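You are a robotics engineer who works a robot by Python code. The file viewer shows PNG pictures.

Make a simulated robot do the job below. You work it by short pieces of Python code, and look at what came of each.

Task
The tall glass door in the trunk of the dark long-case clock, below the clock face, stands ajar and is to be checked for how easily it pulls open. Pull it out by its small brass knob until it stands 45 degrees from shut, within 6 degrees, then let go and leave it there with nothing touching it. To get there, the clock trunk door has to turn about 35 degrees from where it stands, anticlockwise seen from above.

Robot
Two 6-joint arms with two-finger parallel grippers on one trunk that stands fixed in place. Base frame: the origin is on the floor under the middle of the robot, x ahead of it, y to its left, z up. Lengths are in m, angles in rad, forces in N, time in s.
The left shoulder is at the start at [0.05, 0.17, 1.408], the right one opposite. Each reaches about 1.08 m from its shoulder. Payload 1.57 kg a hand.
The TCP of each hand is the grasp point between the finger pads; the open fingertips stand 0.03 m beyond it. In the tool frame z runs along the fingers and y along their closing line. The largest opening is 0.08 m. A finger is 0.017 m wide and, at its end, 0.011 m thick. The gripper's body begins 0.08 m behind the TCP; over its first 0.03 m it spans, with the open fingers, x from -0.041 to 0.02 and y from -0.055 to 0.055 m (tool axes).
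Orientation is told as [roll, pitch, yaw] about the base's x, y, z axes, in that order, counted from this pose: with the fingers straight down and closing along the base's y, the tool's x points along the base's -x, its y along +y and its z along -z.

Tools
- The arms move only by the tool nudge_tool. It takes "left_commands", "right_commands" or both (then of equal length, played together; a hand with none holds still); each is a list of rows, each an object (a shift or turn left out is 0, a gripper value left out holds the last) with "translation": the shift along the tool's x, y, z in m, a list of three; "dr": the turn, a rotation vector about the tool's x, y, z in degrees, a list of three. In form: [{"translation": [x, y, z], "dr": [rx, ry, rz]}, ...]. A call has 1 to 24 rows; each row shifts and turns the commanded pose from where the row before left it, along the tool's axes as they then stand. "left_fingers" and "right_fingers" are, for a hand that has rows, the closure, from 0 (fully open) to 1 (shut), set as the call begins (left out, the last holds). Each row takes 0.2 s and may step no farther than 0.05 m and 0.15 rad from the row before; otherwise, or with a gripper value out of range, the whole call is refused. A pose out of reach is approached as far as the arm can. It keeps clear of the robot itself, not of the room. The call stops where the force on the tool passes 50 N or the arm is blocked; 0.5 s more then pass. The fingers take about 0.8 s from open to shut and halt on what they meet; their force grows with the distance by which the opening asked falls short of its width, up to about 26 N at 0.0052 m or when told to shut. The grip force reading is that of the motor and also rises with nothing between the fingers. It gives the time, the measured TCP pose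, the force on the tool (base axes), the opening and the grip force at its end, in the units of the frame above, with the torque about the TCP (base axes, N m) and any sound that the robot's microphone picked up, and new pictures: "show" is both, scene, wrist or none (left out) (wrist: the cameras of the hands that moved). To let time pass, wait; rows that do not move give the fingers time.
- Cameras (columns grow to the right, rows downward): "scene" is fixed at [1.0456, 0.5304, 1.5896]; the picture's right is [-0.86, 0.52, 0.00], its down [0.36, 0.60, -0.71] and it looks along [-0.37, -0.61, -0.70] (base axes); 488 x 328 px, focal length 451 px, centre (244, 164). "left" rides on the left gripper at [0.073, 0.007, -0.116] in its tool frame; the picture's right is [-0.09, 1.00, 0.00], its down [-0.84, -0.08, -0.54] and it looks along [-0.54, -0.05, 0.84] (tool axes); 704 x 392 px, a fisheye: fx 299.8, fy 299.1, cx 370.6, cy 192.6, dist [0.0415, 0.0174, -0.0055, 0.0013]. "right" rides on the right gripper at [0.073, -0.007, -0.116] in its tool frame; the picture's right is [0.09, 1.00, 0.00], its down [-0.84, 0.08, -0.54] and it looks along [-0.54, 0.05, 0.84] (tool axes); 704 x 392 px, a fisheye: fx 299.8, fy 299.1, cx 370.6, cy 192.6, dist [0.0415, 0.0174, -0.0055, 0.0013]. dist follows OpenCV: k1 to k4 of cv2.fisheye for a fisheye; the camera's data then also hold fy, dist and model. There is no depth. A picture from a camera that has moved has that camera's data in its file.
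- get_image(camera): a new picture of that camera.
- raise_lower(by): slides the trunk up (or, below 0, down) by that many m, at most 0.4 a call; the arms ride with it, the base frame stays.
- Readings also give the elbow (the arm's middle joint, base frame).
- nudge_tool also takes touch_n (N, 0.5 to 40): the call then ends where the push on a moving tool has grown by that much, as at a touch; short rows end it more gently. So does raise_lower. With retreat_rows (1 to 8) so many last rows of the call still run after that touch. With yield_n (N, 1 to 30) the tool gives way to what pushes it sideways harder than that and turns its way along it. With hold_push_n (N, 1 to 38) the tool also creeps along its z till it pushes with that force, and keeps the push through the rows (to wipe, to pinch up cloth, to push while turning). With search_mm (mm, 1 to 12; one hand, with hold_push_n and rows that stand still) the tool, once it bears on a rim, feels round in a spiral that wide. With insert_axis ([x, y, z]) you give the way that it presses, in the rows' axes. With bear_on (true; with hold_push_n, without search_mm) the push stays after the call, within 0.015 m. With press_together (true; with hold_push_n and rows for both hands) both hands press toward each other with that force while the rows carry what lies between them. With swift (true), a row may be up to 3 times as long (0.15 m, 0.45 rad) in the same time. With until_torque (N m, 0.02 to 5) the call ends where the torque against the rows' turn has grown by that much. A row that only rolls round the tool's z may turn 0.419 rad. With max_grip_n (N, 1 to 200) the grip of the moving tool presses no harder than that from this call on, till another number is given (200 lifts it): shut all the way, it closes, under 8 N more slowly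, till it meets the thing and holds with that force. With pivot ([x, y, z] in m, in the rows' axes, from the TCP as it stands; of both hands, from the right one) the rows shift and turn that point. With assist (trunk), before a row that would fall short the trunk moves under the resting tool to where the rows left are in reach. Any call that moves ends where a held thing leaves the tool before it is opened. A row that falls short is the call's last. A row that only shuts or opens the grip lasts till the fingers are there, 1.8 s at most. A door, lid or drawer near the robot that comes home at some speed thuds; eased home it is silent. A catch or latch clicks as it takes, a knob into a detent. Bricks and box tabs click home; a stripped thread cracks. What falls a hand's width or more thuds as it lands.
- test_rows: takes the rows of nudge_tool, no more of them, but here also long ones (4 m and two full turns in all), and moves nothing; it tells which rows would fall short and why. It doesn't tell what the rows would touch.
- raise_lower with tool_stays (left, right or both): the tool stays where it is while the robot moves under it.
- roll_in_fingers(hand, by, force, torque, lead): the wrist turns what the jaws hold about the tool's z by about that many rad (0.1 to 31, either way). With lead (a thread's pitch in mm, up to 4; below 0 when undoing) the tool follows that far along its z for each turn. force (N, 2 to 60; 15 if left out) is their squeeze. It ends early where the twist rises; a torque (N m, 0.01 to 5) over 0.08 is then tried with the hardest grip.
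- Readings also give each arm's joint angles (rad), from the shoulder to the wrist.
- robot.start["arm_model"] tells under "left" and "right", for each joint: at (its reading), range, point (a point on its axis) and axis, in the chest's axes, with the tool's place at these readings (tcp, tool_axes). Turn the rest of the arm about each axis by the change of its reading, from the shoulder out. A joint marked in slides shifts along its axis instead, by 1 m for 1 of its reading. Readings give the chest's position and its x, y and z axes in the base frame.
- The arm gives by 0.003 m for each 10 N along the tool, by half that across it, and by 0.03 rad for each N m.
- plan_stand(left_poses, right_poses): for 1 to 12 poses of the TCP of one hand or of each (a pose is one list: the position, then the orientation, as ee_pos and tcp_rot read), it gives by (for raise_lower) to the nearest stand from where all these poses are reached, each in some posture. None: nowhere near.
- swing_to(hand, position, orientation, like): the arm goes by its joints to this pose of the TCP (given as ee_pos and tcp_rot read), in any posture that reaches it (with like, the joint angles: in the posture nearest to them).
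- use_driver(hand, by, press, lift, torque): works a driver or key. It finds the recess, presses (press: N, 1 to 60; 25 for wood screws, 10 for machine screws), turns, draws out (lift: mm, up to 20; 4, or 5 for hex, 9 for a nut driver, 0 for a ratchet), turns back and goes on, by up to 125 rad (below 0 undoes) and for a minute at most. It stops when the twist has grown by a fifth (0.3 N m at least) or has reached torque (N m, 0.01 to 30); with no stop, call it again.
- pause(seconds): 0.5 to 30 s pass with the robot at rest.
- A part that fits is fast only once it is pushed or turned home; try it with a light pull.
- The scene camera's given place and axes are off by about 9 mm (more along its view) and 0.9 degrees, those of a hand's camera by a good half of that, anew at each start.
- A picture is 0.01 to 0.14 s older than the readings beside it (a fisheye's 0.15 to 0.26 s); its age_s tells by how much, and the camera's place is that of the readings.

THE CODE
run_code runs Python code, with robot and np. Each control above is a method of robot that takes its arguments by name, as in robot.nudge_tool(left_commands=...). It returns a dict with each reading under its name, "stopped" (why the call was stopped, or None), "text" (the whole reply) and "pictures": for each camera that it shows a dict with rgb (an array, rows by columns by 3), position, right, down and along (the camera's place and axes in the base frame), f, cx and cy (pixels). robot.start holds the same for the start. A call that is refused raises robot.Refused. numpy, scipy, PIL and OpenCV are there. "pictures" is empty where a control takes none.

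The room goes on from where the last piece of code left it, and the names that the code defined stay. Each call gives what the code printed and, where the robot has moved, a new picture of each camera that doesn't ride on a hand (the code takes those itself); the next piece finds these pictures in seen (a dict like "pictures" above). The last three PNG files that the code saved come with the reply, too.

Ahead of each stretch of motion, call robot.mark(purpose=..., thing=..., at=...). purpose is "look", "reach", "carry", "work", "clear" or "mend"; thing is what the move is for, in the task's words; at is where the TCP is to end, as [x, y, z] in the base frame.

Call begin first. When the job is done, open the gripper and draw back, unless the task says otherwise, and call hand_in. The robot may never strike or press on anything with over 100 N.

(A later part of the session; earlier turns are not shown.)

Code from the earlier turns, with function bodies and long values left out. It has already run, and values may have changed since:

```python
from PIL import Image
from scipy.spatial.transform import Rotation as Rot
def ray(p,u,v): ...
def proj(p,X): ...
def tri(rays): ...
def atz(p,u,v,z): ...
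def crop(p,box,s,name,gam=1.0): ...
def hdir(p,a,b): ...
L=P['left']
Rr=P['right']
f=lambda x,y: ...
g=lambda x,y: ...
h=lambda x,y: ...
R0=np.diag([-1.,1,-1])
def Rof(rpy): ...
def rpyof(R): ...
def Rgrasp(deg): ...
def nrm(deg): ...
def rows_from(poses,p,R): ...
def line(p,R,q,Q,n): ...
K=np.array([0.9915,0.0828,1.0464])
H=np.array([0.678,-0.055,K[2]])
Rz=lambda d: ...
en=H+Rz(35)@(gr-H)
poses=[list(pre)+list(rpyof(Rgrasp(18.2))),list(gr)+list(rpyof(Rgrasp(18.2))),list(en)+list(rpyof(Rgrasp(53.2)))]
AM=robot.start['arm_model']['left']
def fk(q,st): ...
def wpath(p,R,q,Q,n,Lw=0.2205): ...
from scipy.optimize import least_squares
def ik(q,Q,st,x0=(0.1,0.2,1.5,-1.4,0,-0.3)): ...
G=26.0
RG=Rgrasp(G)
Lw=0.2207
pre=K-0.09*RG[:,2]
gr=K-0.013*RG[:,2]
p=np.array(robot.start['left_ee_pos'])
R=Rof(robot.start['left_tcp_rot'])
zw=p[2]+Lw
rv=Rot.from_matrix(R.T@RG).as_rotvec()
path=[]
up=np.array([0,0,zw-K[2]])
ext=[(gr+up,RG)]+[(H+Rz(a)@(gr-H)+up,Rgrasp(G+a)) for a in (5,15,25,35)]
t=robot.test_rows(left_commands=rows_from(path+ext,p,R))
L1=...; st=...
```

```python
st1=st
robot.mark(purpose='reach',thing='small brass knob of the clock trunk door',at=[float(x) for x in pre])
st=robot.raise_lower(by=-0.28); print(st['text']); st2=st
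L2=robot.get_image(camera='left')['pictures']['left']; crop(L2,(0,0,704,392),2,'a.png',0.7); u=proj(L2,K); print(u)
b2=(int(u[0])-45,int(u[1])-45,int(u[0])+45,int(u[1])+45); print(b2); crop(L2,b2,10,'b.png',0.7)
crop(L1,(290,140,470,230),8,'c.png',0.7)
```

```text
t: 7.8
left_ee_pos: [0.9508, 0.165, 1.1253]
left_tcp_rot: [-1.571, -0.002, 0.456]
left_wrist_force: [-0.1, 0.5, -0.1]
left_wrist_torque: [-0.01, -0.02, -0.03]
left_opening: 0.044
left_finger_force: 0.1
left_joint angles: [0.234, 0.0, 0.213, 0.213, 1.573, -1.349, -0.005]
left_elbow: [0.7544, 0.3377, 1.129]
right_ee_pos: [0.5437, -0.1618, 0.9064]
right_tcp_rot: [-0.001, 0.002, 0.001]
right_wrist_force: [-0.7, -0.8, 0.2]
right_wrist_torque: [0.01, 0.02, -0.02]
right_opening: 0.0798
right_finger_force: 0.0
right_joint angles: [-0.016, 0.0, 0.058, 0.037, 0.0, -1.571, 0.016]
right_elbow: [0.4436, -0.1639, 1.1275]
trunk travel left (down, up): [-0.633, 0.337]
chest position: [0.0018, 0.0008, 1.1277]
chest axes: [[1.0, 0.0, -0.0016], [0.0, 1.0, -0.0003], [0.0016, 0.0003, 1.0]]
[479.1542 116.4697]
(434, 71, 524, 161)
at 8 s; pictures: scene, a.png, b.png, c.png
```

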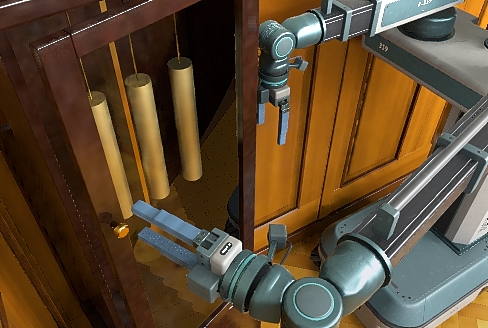

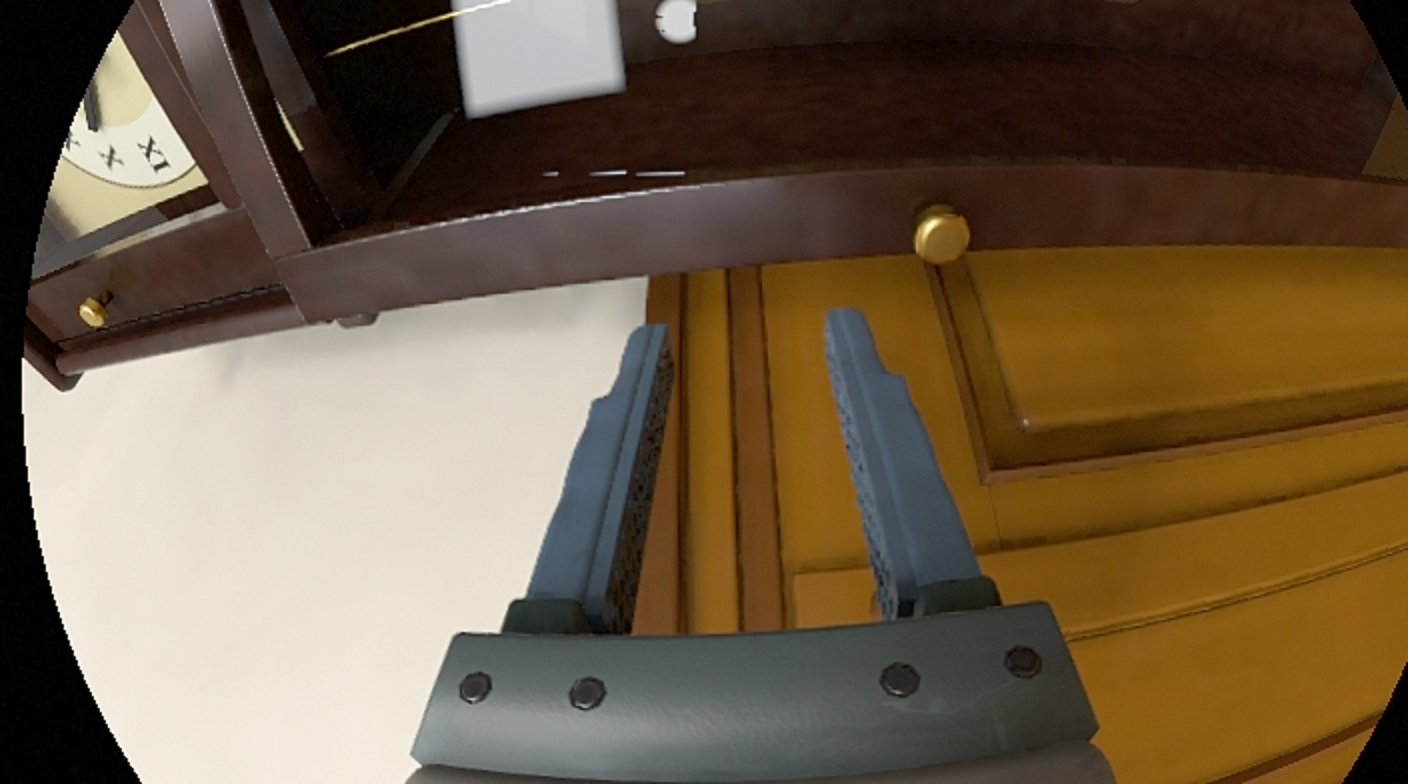

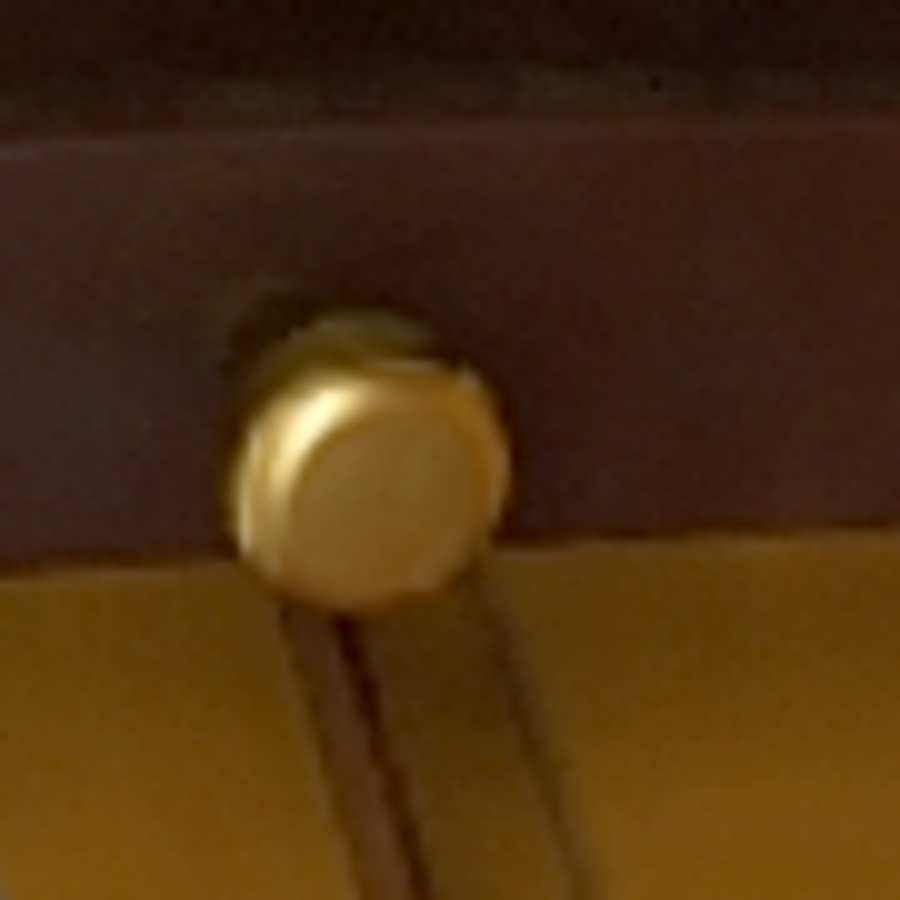

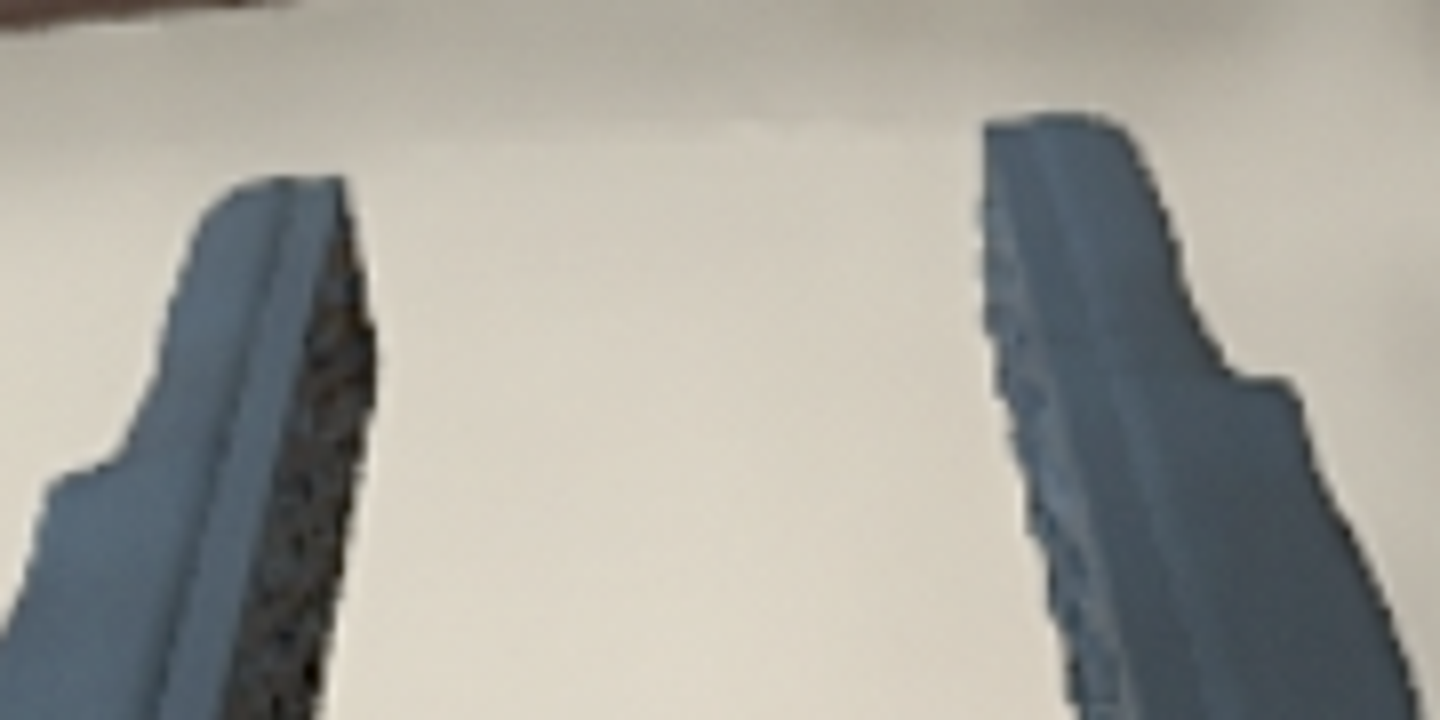

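```python
def pose(st): return np.array(st['left_ee_pos']),Rof(st['left_tcp_rot'])
p1,R1=pose(st1)
c=lambda x,y:np.array((290+x/8-.5,140+y/8-.5))
tips=[((0.0085,-0.022,0.03),c(345,177)),((0.0085,0.022,0.03),c(984,122)),((-0.0085,-0.022,0.03),c(378,350))]
for X,u in tips: print(proj(L1,p1+R1@np.array(X)),u)
p0,R00=pose(robot.start)
tips0=[((0.0085,-0.04,0.03),np.array(h(607,331))),((0.0085,0.04,0.03),np.array(h(889,306)))]
for X,u in tips0: print(proj(L,p0+R00@np.array(X)),u)
k0=(280+510/14-.5,235+478/14-.5); k2=(434+368/10-.5,71+462/10-.5); ks=(90+440/14-.5,200+432/14-.5)
print(tri([ray(L,*k0),ray(L2,*k2)]))
def corr(p,x):
    A=np.column_stack([p['right'],p['down'],p['along']]); B=A@Rot.from_rotvec(x[3:6]).as_matrix()
    q=dict(p); q['position']=p['position']+A@x[:3]; q['right'],q['down'],q['along']=B.T; return q
obs={'knob':[(L,k0,.7),(L2,k2,.7)],'faceknob':[(L1,h(362,240),1),(L2,h(94,311),1)],
 'railcorner':[(L1,h(943,164),1),(L2,h(313,249),1)],'topcorner':[(L1,h(872,254),1.5),(L2,h(307,324),1.5)]}
def BA(obs):
    names=list(obs); X0=[tri([ray(p,*u) for p,u,s in obs[n]])[0] for n in names]
    def e(x):
        r=[x[:3]/0.003,x[3:6]/0.005]
        for X,u in tips: r.append((proj(corr(L1,x),p1+R1@np.array(X))-u)/1.0)
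        for X,u in tips0: r.append((proj(corr(L,x),p0+R00@np.array(X))-u)/1.0)
        for i,n in enumerate(names):
            for p,u,s in obs[n]: r.append((proj(corr(p,x),x[6+3*i:9+3*i])-np.array(u))/s)
        return np.concatenate(r)
    s=least_squares(e,np.r_[np.zeros(6),np.ravel(X0)])
    print('cam',s.x[:6],'res',np.round(s.fun,1))
    return s.x[:6],{n:s.x[6+3*i:9+3*i] for i,n in enumerate(names)}
cx,pts=BA(obs); print(pts)
for s_,im in ((robot.start,L),(st1,L1),(st2,L2)):
    pp,RR=pose(s_); print(RR.T@(im['position']-pp), fk(s_['left_joint angles'],s_)[0]-pp)
```

```text
[328.0263 152.5427] [332.625 161.625]
[410.3993 145.4991] [412.5  154.75]
[332.9486 179.7386] [336.75 183.25]
[296.9571 154.0092] [303. 165.]
[443.5566 141.8794] [444.  152.5]
(array([0.9874, 0.0851, 1.0539]), [0.0013464312981505914, 0.0013464312981502863])
cam [-0.0017 -0.0045 -0.0075 -0.0029 -0.0006  0.0058] res [-0.6 -1.5 -2.5 -0.6 -0.1  1.2  0.1 -0.1 -0.9 -0.2  0.7  4.  -0.2 -2.1
 -0.6 -1.8  0.6  1.   0.4 -0.6  0.1  0.4 -0.2 -0.5  0.   1.1 -0.3 -1.2
  0.   0.7 -0.2 -0.9]
{'knob': array([0.9851, 0.0813, 1.0531]), 'faceknob': array([1.0039, 0.0152, 1.6108]), 'railcorner': array([0.9739, 0.0516, 1.3262]), 'topcorner': array([1.0111, 0.0636, 1.3543])}
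[ 0.0739  0.0067 -0.1168] [-0.0017  0.0002  0.0015]
[ 0.0738  0.0073 -0.115 ] [0.001  0.001  0.0022]
[ 0.073   0.0052 -0.1149] [-0.0005 -0.0001  0.0034]
at 8 s; pictures: none, as the robot has not moved
```

```python
w=0.0068
tips=[((w,-0.022,0.03),c(345,177)),((w,0.022,0.03),c(984,122)),((-w,-0.022,0.03),c(378,350))]
tips0=[((w,-0.04,0.03),np.array(h(607,331))),((w,0.04,0.03),np.array(h(889,306)))]
CO=np.array([0.0735,0.0068,-0.1158])
def campose(st,im):
    _,R=pose(st); return im['position']-R@CO,R
p1,R1=campose(st1,L1); p0,R00=campose(robot.start,L)
cx,pts=BA(obs); K=pts['knob']; print(K)
p2,R2=campose(st2,L2); dz=K[2]-p2[2]; print(p2,dz)
assert -0.08<dz<-0.068
robot.mark(purpose='reach',thing='small brass knob of the clock trunk door',at=[float(p2[0]),float(p2[1]),float(K[2])])
st=robot.raise_lower(by=float(dz)); print(st['text']); st3=st
L3=robot.get_image(camera='left')['pictures']['left']; crop(L3,(0,0,704,392),2,'a.png',0.7); u=proj(corr(L3,cx),K); print(u)
b3=(int(u[0])-45,int(u[1])-45,int(u[0])+45,int(u[1])+45); print(b3); crop(L3,b3,10,'b.png',0.6)
```

```text
cam [-0.0015 -0.0039 -0.0063 -0.0026  0.0004  0.0069] res [-0.5 -1.3 -2.1 -0.5  0.1  1.4  0.7  0.4 -0.4  0.2  0.4 -0.5 -1.2 -0.3
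 -0.6 -0.2  0.7  1.2  0.5 -0.7  0.1  0.3 -0.1 -0.4  0.   0.9 -0.3 -1.1
  0.   0.6 -0.1 -0.8]
[0.9855 0.082  1.053 ]
[0.9517 0.1644 1.1269] -0.07387172296705868
t: 9.2
left_ee_pos: [0.9499, 0.1648, 1.0538]
left_tcp_rot: [-1.572, 0.001, 0.455]
left_wrist_force: [0.0, 0.6, 0.9]
left_wrist_torque: [-0.03, -0.02, 0.0]
left_opening: 0.044
left_finger_force: 0.1
left_joint angles: [0.234, 0.0, 0.213, 0.213, 1.573, -1.349, -0.002]
left_elbow: [0.7527, 0.3391, 1.0526]
right_ee_pos: [0.5448, -0.1619, 0.833]
right_tcp_rot: [-0.001, 0.002, 0.001]
right_wrist_force: [0.1, -0.3, 0.4]
right_wrist_torque: [0.0, 0.01, 0.0]
right_opening: 0.0798
right_finger_force: 0.2
right_joint angles: [-0.016, 0.0, 0.058, 0.037, 0.0, -1.571, 0.016]
right_elbow: [0.4435, -0.1625, 1.0526]
trunk travel left (down, up): [-0.559, 0.411]
chest position: [0.0019, 0.0003, 1.0534]
chest axes: [[1.0, 0.0, -0.0015], [0.0, 1.0, -0.0003], [0.0015, 0.0003, 1.0]]
[371.9704 125.0414]
(326, 80, 416, 170)
at 9 s; pictures: scene, a.png, b.png
```

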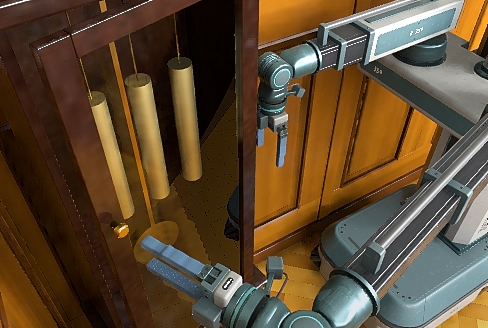

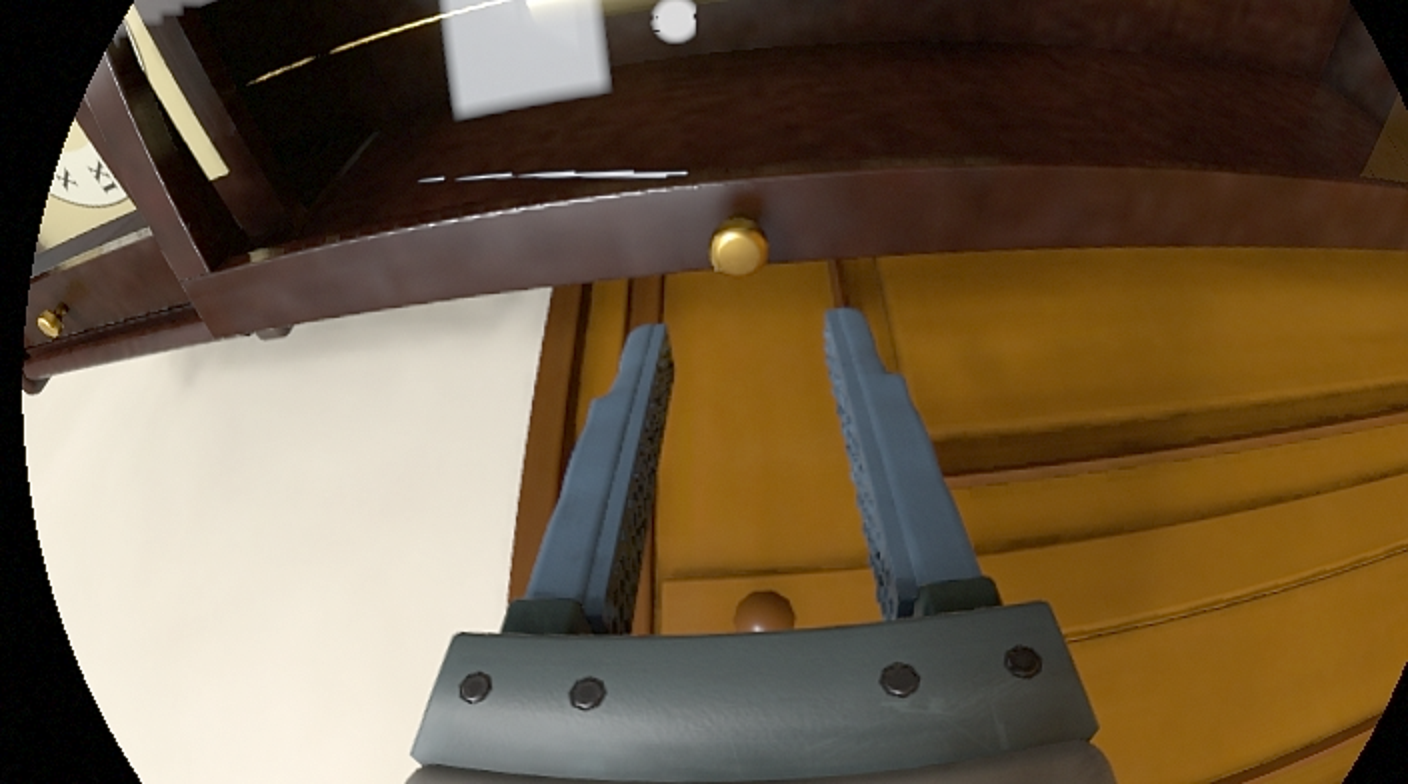

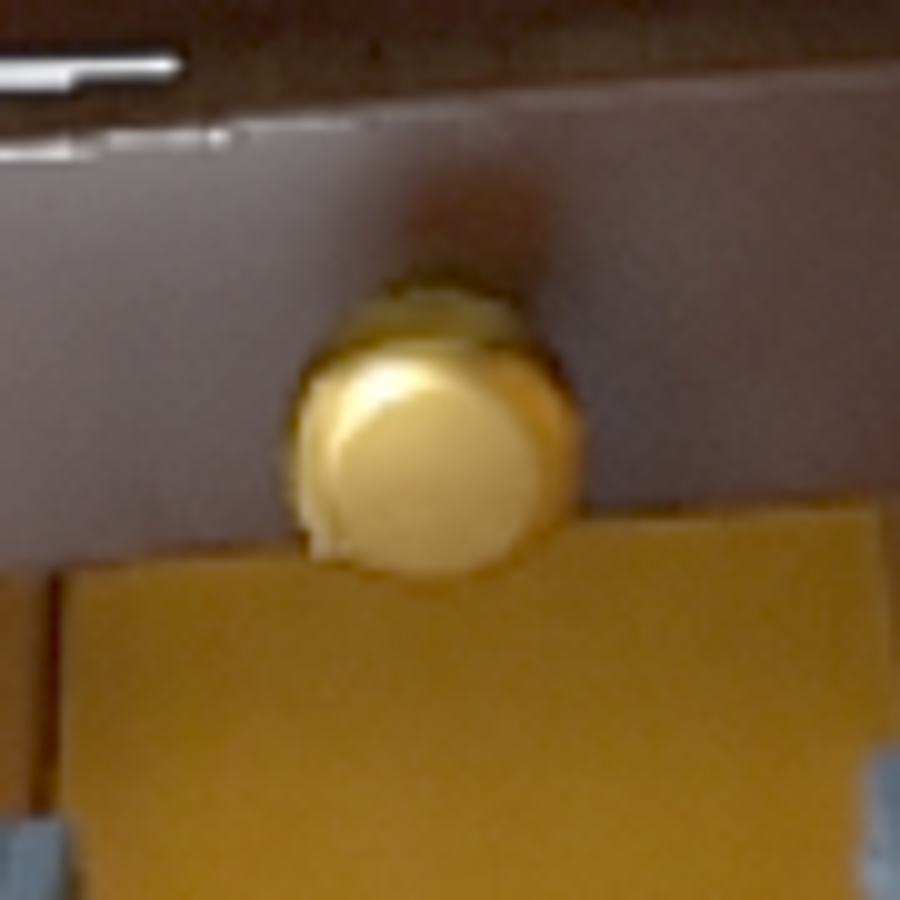

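```python
k3=(326+434/10-.5,80+433/10-.5)
for s_,im in ((robot.start,L),(st1,L1),(st2,L2),(st3,L3)):
    pp,RR=pose(s_); T,A=fk(s_['left_joint angles'],s_); print(RR.T@(im['position']-pp), A.T@(im['position']-T), A.T@im['along'], A.T@im['right'], im['position'])
def mean_cam(im,dz):
    q=dict(im); q['position']=(L1['position']+[0,0,-0.3539]+L2['position']+[0,0,-0.0739]+L3['position'])/3+[0,0,dz]
    for k in ('right','down','along'): q[k]=(L1[k]+L2[k]+L3[k])/3
    return q
M1,M2,M3=mean_cam(L1,0.3539),mean_cam(L2,0.0739),mean_cam(L3,0)
L1raw=L1; L1=M1
R1=Rof([-1.5713,-0.001,0.4557]); p1=M1['position']-R1@CO
obs={'knob':[(L,k0,1.2),(M2,k2,.5),(M3,k3,.5)],'faceknob':[(M1,h(362,240),1),(M2,h(94,311),1),(M3,h(50,323),1)],
 'railcorner':[(M1,h(943,164),1),(M2,h(313,249),1),(M3,h(211,272),1)],'topcorner':[(M1,h(872,254),1.5),(M2,h(307,324),1.5),(M3,h(215,340),1.5)]}
cx,pts=BA(obs); print(pts); K=pts['knob']
p3=M3['position']-R1@CO; print('tcp',p3,'knob in tool',R1.T@(K-p3))
n0=nrm(18.2); print('head over face',(K-pts['railcorner'])@n0,(K-pts['topcorner'])@n0)
Lc=corr(L,cx); print('case',hdir(Lc,f(578,25),f(790,760)),'door',hdir(Lc,f(438,200),f(752,812)))
def onplane(p,u,X,n):
    o,d=ray(p,*u); return o+d*((X-o)@n)/(d@n)
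q4=lambda x,y:(x/4-.5,y/4-.5)
for u in (q4(500,100),q4(800,68),q4(1000,56),q4(200,155),q4(400,297),q4(1168,110),q4(1348,465)): print(onplane(Lc,u,pts['railcorner'],n0))
print('stem base',onplane(Lc,(280+335/14-.5,235+530/14-.5),pts['railcorner'],n0))
```

```text
[ 0.0739  0.0067 -0.1168] [ 0.0722  0.0065 -0.1153] [-0.5395 -0.0498  0.8405] [-0.092   0.9958 -0.    ] [0.7205 0.1767 1.3039]
[ 0.0738  0.0073 -0.115 ] [ 0.0752  0.0091 -0.1146] [-0.5385 -0.0496  0.8412] [-0.0919  0.9958 -0.0003] [0.8333 0.2345 1.3991]
[ 0.073   0.0052 -0.1149] [ 0.0725  0.0082 -0.1147] [-0.5397 -0.0483  0.8404] [-0.091   0.9958 -0.0012] [0.8347 0.236  1.1199]
[ 0.0732  0.0076 -0.1146] [ 0.0734  0.008  -0.1153] [-0.5387 -0.0493  0.8411] [-0.0918  0.9958 -0.0004] [0.8338 0.2356 1.0461]
cam [-0.0017 -0.0035 -0.0053  0.0013  0.0012  0.0011] res [-0.6 -1.2 -1.8  0.3  0.2  0.2  0.6  0.1  0.1  0.3  0.2 -0.6 -1.4 -0.5
  0.2  0.3  0.1  0.3  0.1 -0.8  0.   0.7 -0.  -0.3 -0.7 -0.1  0.8  0.5
  0.1  0.4 -0.7 -0.8  0.7  0.4  0.1  0.5 -0.5 -0.4  0.4 -0.3]
{'knob': array([0.9813, 0.0836, 1.055 ]), 'faceknob': array([1.0058, 0.0164, 1.6102]), 'railcorner': array([0.9756, 0.051 , 1.3267]), 'topcorner': array([1.0129, 0.0634, 1.3546])}
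tcp [0.9509 0.1637 1.0527] knob in tool [ 0.0079 -0.0022  0.0853]
head over face 0.029203704191847788 0.0290893674498719
case 8.118626167984742 door 18.26712292093235
[ 0.6693 -0.0497  1.0541]
[ 0.6696 -0.0496  0.9065]
[ 0.668  -0.0501  0.7152]
[ 0.6689 -0.0498  1.1405]
[ 0.7075 -0.0371  1.1136]
[ 0.7078 -0.0371  0.4565]
[0.9787 0.052  0.4613]
stem base [1.0022 0.0597 1.0405]
at 9 s; pictures: none, as the robot has not moved
```

```python
K=np.array([0.9825,0.0828,1.0549]); gr=K-0.014*RG[:,2]
def ease(p,R,q,Q,n):
    rv=Rot.from_matrix(R.T@Q).as_rotvec()
    return [(p+(q-p)*s,R@Rot.from_rotvec(rv*s).as_matrix()) for s in [t*t*(3-2*t) for t in np.arange(1,n+1)/n]]
rows=rows_from(ease(p3,RG,gr,RG,7),p3,RG)
t=robot.test_rows(left_commands=rows); print(t['text'])
assert 'short' not in t['text']
robot.mark(purpose='reach',thing='small brass knob of the clock trunk door',at=[float(x) for x in gr])
st=robot.nudge_tool(left_commands=rows); print(st['text']); st4=st
L4=robot.get_image(camera='left')['pictures']['left']; crop(L4,(0,0,704,392),2,'a.png',0.7); u=proj(corr(L4,cx),K); print(u,gr)
crop(L4,(316,135,436,255),8,'b.png',0.6)
S4=robot.get_image(camera='scene')['pictures']['scene']; crop(S4,(85,195,185,285),10,'c.png',0.7)
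```

```text
every row is in reach
t: 11.1
left_ee_pos: [0.977, 0.096, 1.0527]
left_tcp_rot: [-1.575, 0.002, 0.456]
left_wrist_force: [-0.3, -0.3, 0.3]
left_wrist_torque: [0.01, -0.01, -0.01]
left_opening: 0.044
left_finger_force: 0.1
left_joint angles: [0.147, 0.0, 0.22, 0.22, 1.576, -1.264, -0.002]
left_elbow: [0.7819, 0.2786, 1.0533]
right_ee_pos: [0.5448, -0.1621, 0.8329]
right_tcp_rot: [-0.001, 0.002, 0.001]
right_wrist_force: [-0.5, -0.1, 0.0]
right_wrist_torque: [0.01, -0.01, 0.0]
right_opening: 0.0798
right_finger_force: 0.0
right_joint angles: [-0.016, 0.0, 0.058, 0.037, 0.0, -1.571, 0.016]
right_elbow: [0.4435, -0.1625, 1.0526]
left joints allow a turn about the tool's z of: [2.967, -2.967]
trunk travel left (down, up): [-0.559, 0.411]
chest position: [0.002, 0.0002, 1.0534]
chest axes: [[1.0, 0.0, -0.0016], [0.0, 1.0, -0.0002], [0.0016, 0.0002, 1.0]]
[371.8409 182.1987] [0.9764 0.0954 1.0549]
at 11 s; pictures: scene, a.png, b.png, c.png
```

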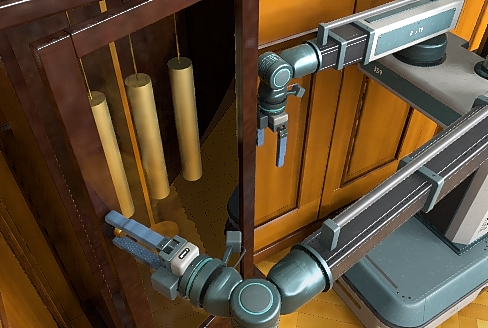

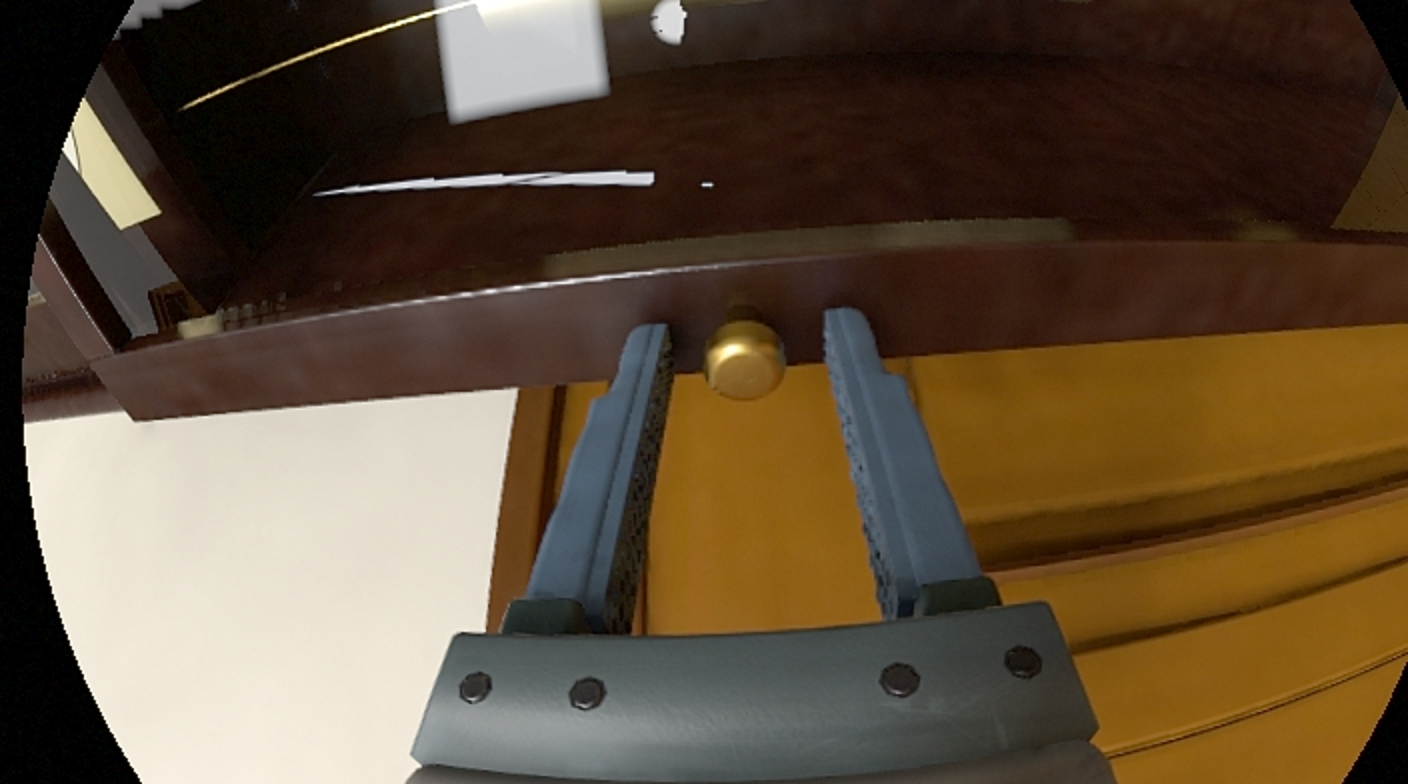

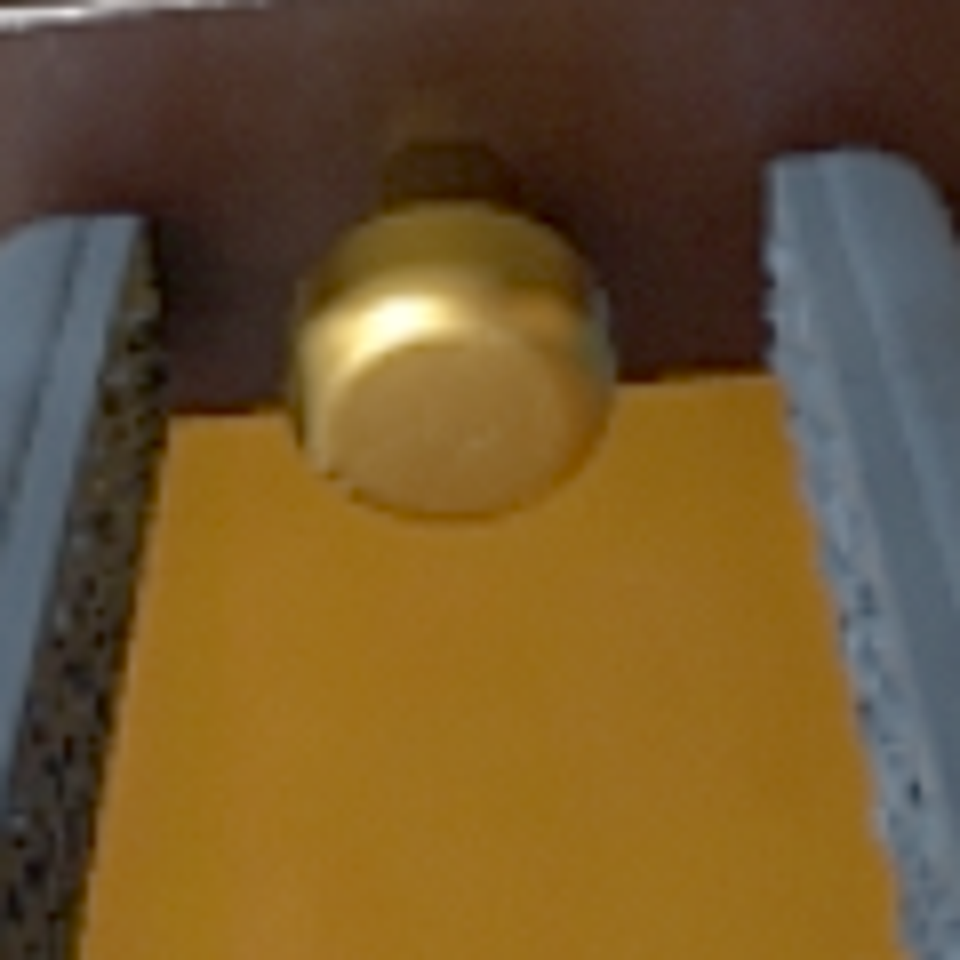

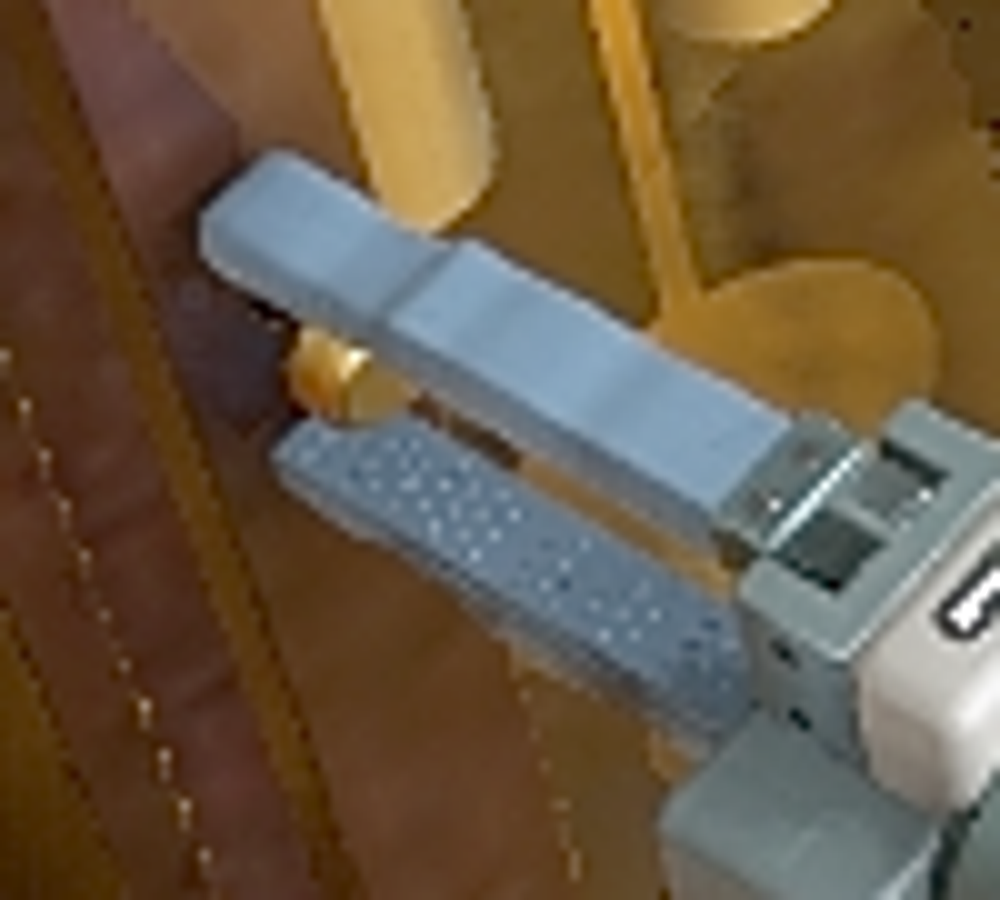

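```python
robot.mark(purpose='reach',thing='small brass knob of the clock trunk door',at=[float(x) for x in gr])
st=robot.nudge_tool(left_commands=[{'translation':[0,0,0]}],left_fingers=1.0,max_grip_n=20); print(st['text']); st5=st
L5=robot.get_image(camera='left')['pictures']['left']; crop(L5,(0,0,704,392),2,'a.png',0.7)
crop(L5,(316,135,436,255),8,'b.png',0.6)
S5=robot.get_image(camera='scene')['pictures']['scene']; crop(S5,(85,195,185,285),10,'c.png',0.7)
```

```text
t: 12.6
left_ee_pos: [0.9769, 0.0943, 1.0549]
left_tcp_rot: [-1.577, 0.003, 0.455]
left_wrist_force: [1.3, 0.2, 3.7]
left_mean force: [0.46, 0.18, 1.28]
left_wrist_torque: [0.09, -0.03, -0.01]
left_opening: 0.0218
left_finger_force: 17.3
left_joint angles: [0.147, 0.0, 0.22, 0.22, 1.578, -1.262, 0.0]
left_elbow: [0.7819, 0.2786, 1.0533]
right_ee_pos: [0.5448, -0.162, 0.8331]
right_tcp_rot: [-0.001, 0.002, 0.001]
right_wrist_force: [-0.9, 0.0, -0.3]
right_mean force: [0.19, -0.34, -0.15]
right_wrist_torque: [0.03, 0.01, 0.0]
right_opening: 0.0798
right_finger_force: 0.1
right_joint angles: [-0.016, 0.0, 0.058, 0.037, 0.0, -1.571, 0.016]
right_elbow: [0.4435, -0.1625, 1.0526]
left joints allow a turn about the tool's z of: [2.967, -2.967]
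trunk travel left (down, up): [-0.559, 0.411]
chest position: [0.0018, 0.0002, 1.0534]
chest axes: [[1.0, 0.0, -0.0013], [0.0, 1.0, -0.0002], [0.0013, 0.0002, 1.0]]
at 13 s; pictures: scene, a.png, b.png, c.png
```

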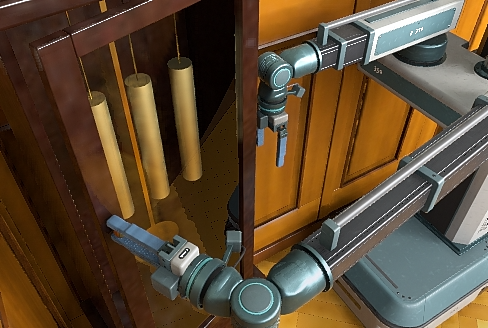

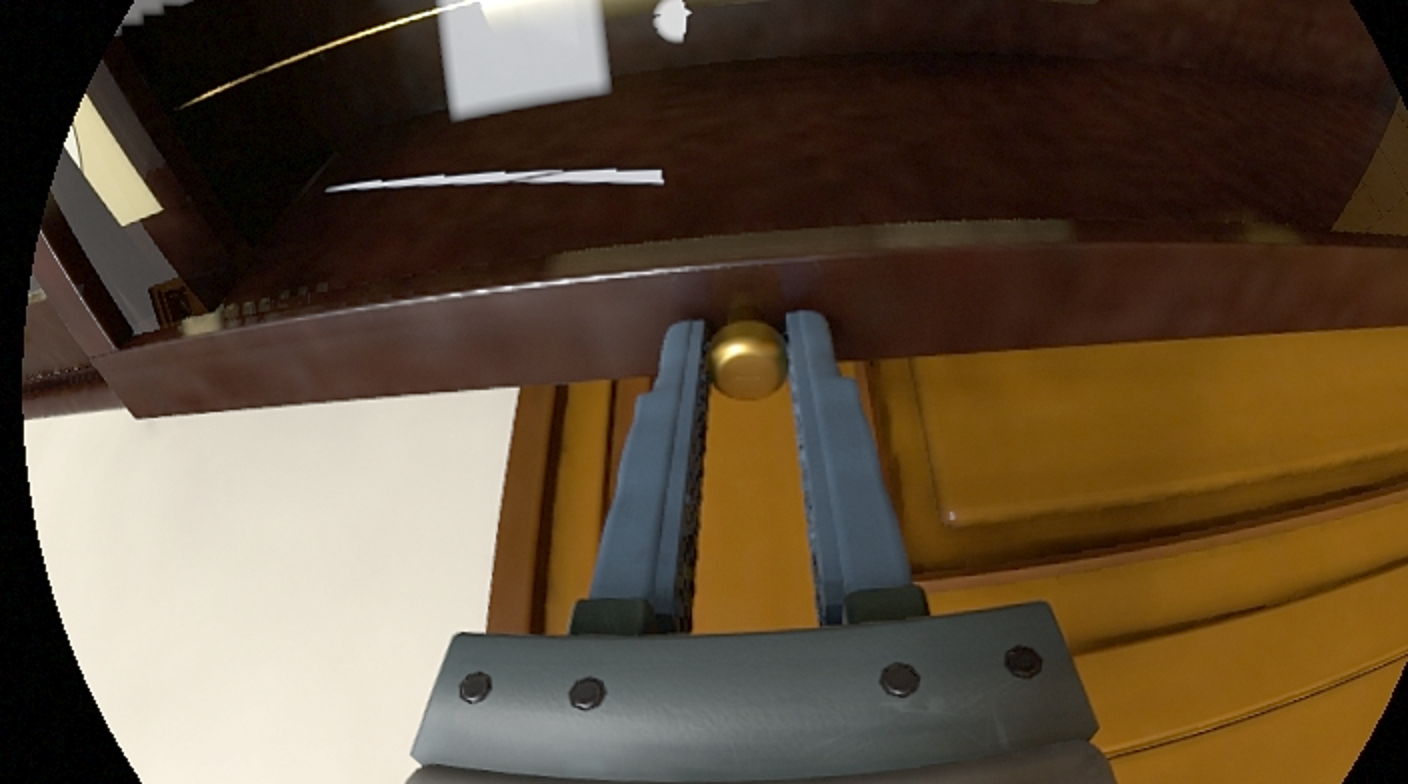

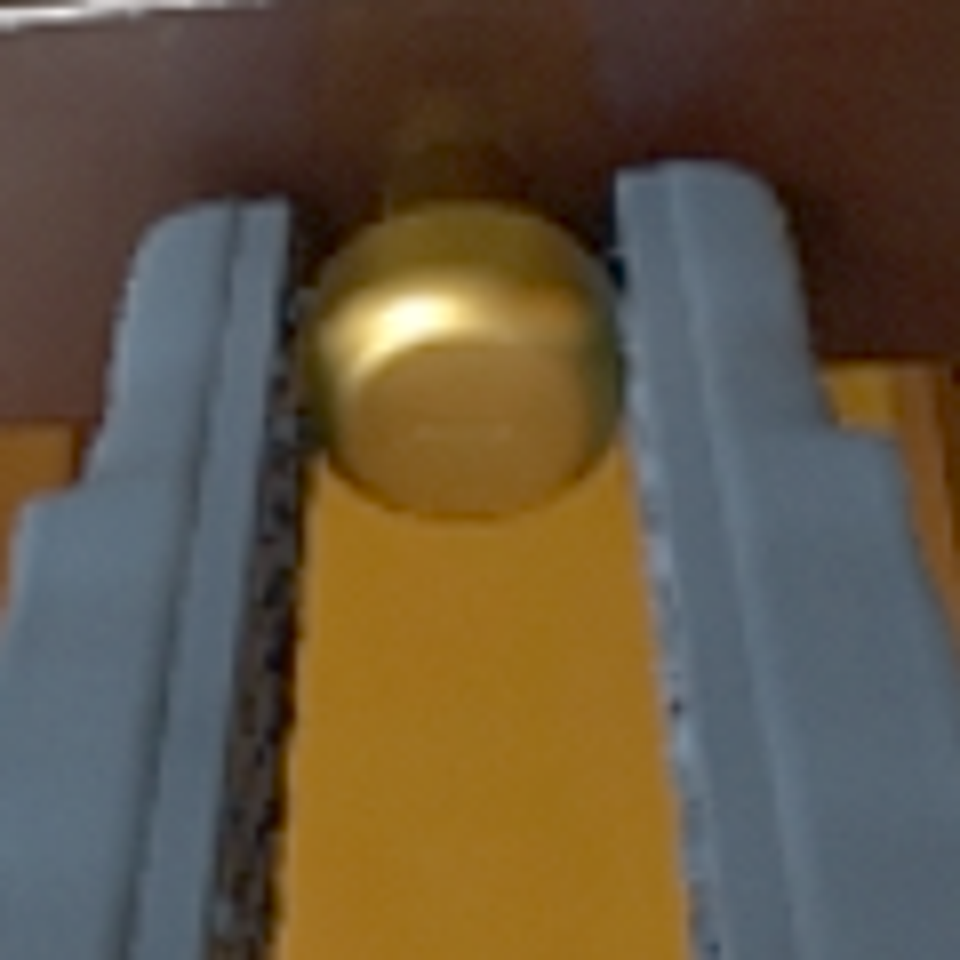

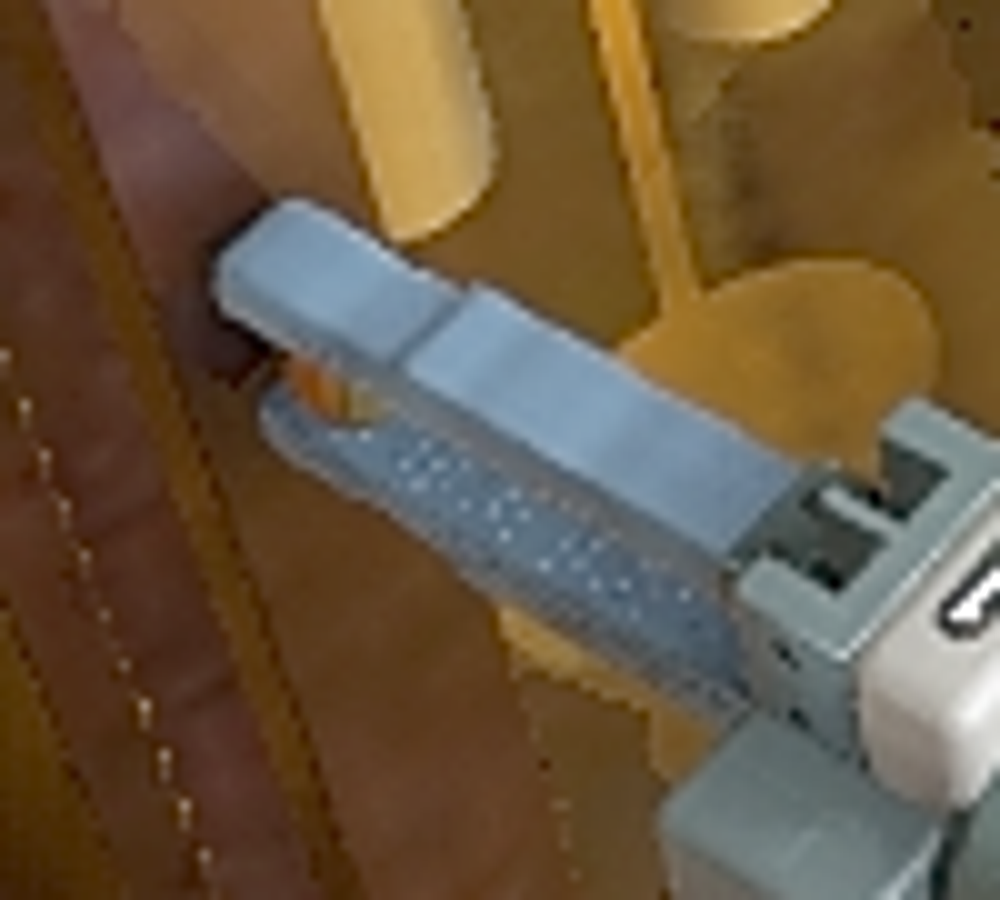

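```python
H=np.array([0.671,-0.056,gr[2]])
def arc(p,R,H,angs): return [(H+Rz(a)@(p-H),Rz(a)@R) for a in angs]
sm=lambda n:np.array([t*t*(3-2*t) for t in np.arange(1,n+1)/n])
path=arc(gr,RG,H,15*sm(12)); rows=rows_from(path,gr,RG)
t=robot.test_rows(left_commands=rows); print(t['text']); assert 'short' not in t['text']
en=H+Rz(35)@(gr-H)
robot.mark(purpose='work',thing='clock trunk door, by its small brass knob',at=[float(x) for x in en])
st=robot.nudge_tool(left_commands=rows,yield_n=6); print(st['text']); st6=st
print('planned',path[-1][0],rpyof(path[-1][1]))
L6=robot.get_image(camera='left')['pictures']['left']; crop(L6,(0,0,704,392),2,'a.png',0.7)
crop(L6,(316,135,436,255),8,'b.png',0.6)
```

```text
every row is in reach
t: 14.7
left_ee_pos: [0.9436, 0.1563, 1.0546]
left_tcp_rot: [-1.578, 0.003, 0.658]
left_wrist_force: [4.3, 3.1, 6.3]
left_wrist_torque: [-0.19, -0.08, 0.11]
left_opening: 0.0218
left_finger_force: 18.1
left_joint angles: [0.206, 0.0, 0.187, 0.187, 1.58, -1.119, -0.002]
left_elbow: [0.7099, 0.3082, 1.0538]
left hand out of reach, approached as far as the arm can: row 9 (row 9: the arm can't take that pose from this posture; short by 0.007 m and 0.017 rad)
right_ee_pos: [0.5448, -0.1618, 0.8331]
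right_tcp_rot: [-0.001, 0.002, 0.001]
right_wrist_force: [-0.2, 0.2, -0.1]
right_wrist_torque: [-0.01, 0.01, -0.04]
right_opening: 0.0798
right_finger_force: 0.2
right_joint angles: [-0.016, 0.0, 0.058, 0.037, 0.0, -1.571, 0.016]
right_elbow: [0.4435, -0.1625, 1.0526]
left joints allow a turn about the tool's z of: [2.967, -2.967]
trunk travel left (down, up): [-0.559, 0.411]
chest position: [0.0019, 0.0005, 1.0534]
chest axes: [[1.0, 0.0, -0.0014], [0.0, 1.0, -0.0005], [0.0014, 0.0005, 1.0]]
planned [0.9268 0.1693 1.0549] [-1.5708  0.      0.7156]
at 15 s; pictures: scene, a.png, b.png
```

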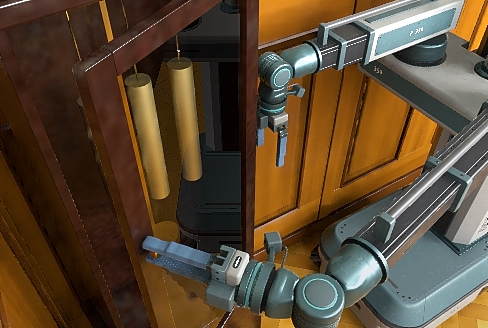

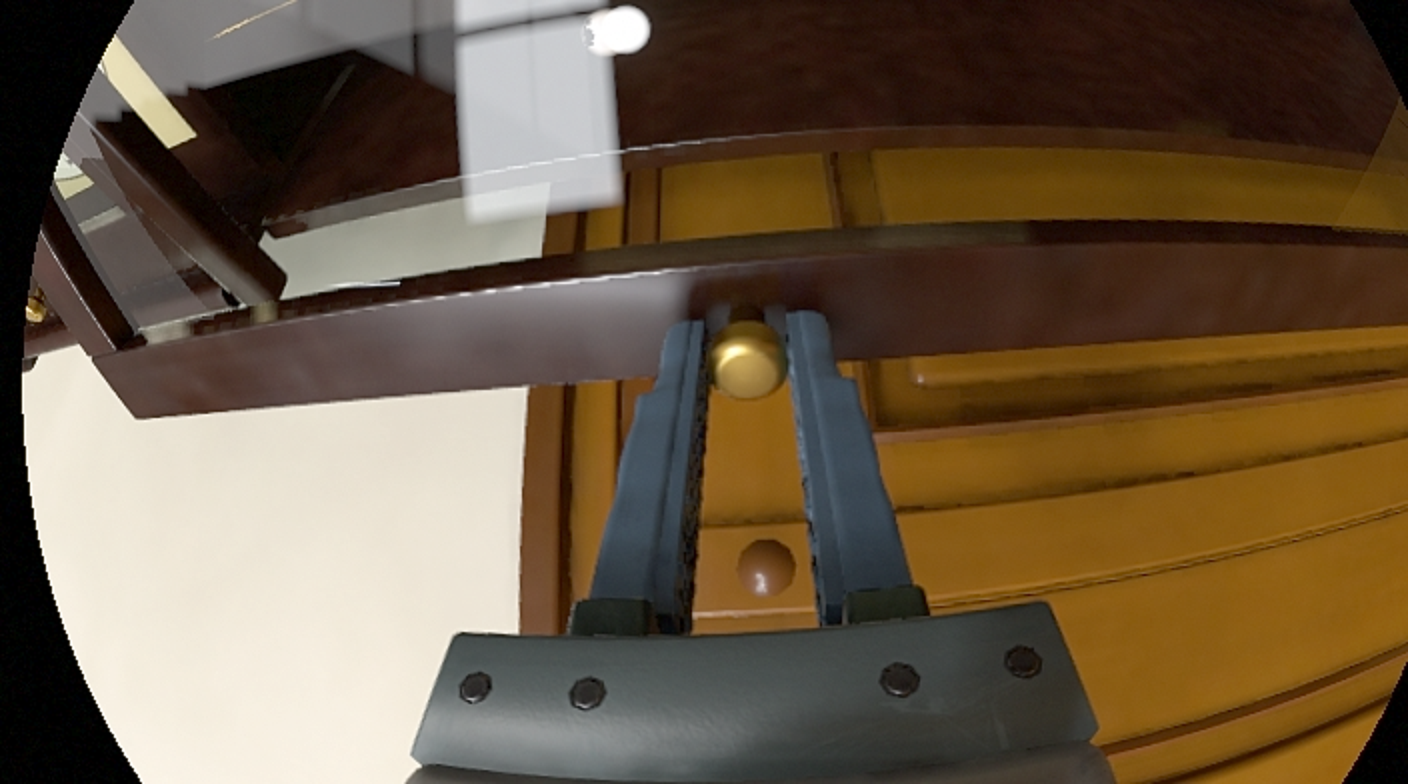

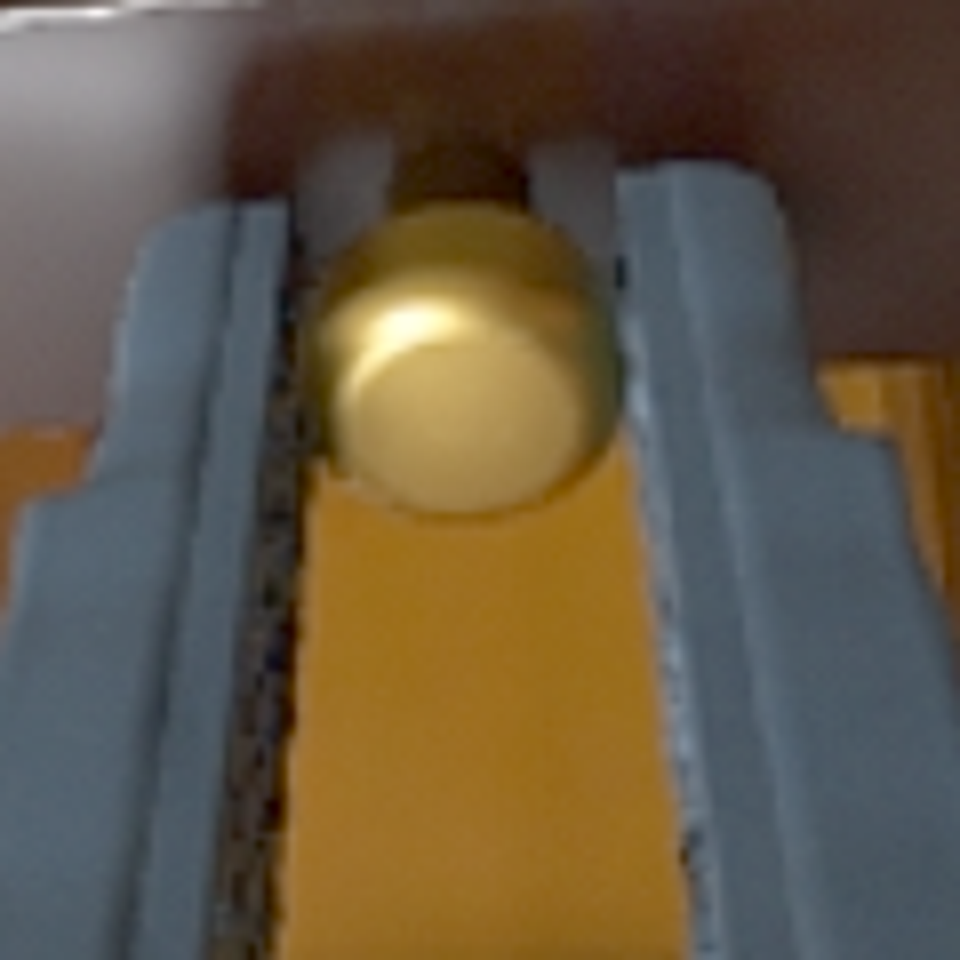

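```python
for s_,im in ((st4,L4),(st5,L5),(st6,L6)):
    T,A=fk(s_['left_joint angles'],s_); c_,_=campose(s_,im); print(T,c_,s_['left_ee_pos'],np.degrees(rpyof(A)),[round(float(np.linalg.norm((x-H)[:2])),4) for x in (T,c_,np.array(s_['left_ee_pos']))])
S6=robot.get_image(camera='scene')['pictures']['scene']
crop(S6,(20,0,200,100),8,'a.png',0.6); crop(S5,(20,0,200,100),8,'b.png',0.6)
A=np.hstack([np.array(crop(s,(210,0,280,328),4,'t.png',0.5)) for s in (S5,S6)]); Image.fromarray(A).save('c.png')
import os; os.remove('t.png')
print(robot.test_rows(left_commands=[{'translation':[0,0,0]}])['text'])
```

```text
[0.9776 0.0956 1.055 ] [0.978  0.0956 1.054 ] [0.977, 0.096, 1.0527] [-90.2906  -0.0088  26.0109] [0.342, 0.3424, 0.3417]
[0.9778 0.0958 1.0557] [0.9786 0.0949 1.0546] [0.9769, 0.0943, 1.0549] [-90.4072   0.1257  26.1247] [0.3423, 0.3426, 0.3408]
[0.9422 0.1549 1.0559] [0.943  0.1558 1.0544] [0.9436, 0.1563, 1.0546] [-90.4982   0.1337  37.6989] [0.3436, 0.3447, 0.3455]
every row is in reach
at 15 s; pictures: scene, a.png, b.png, c.png
```

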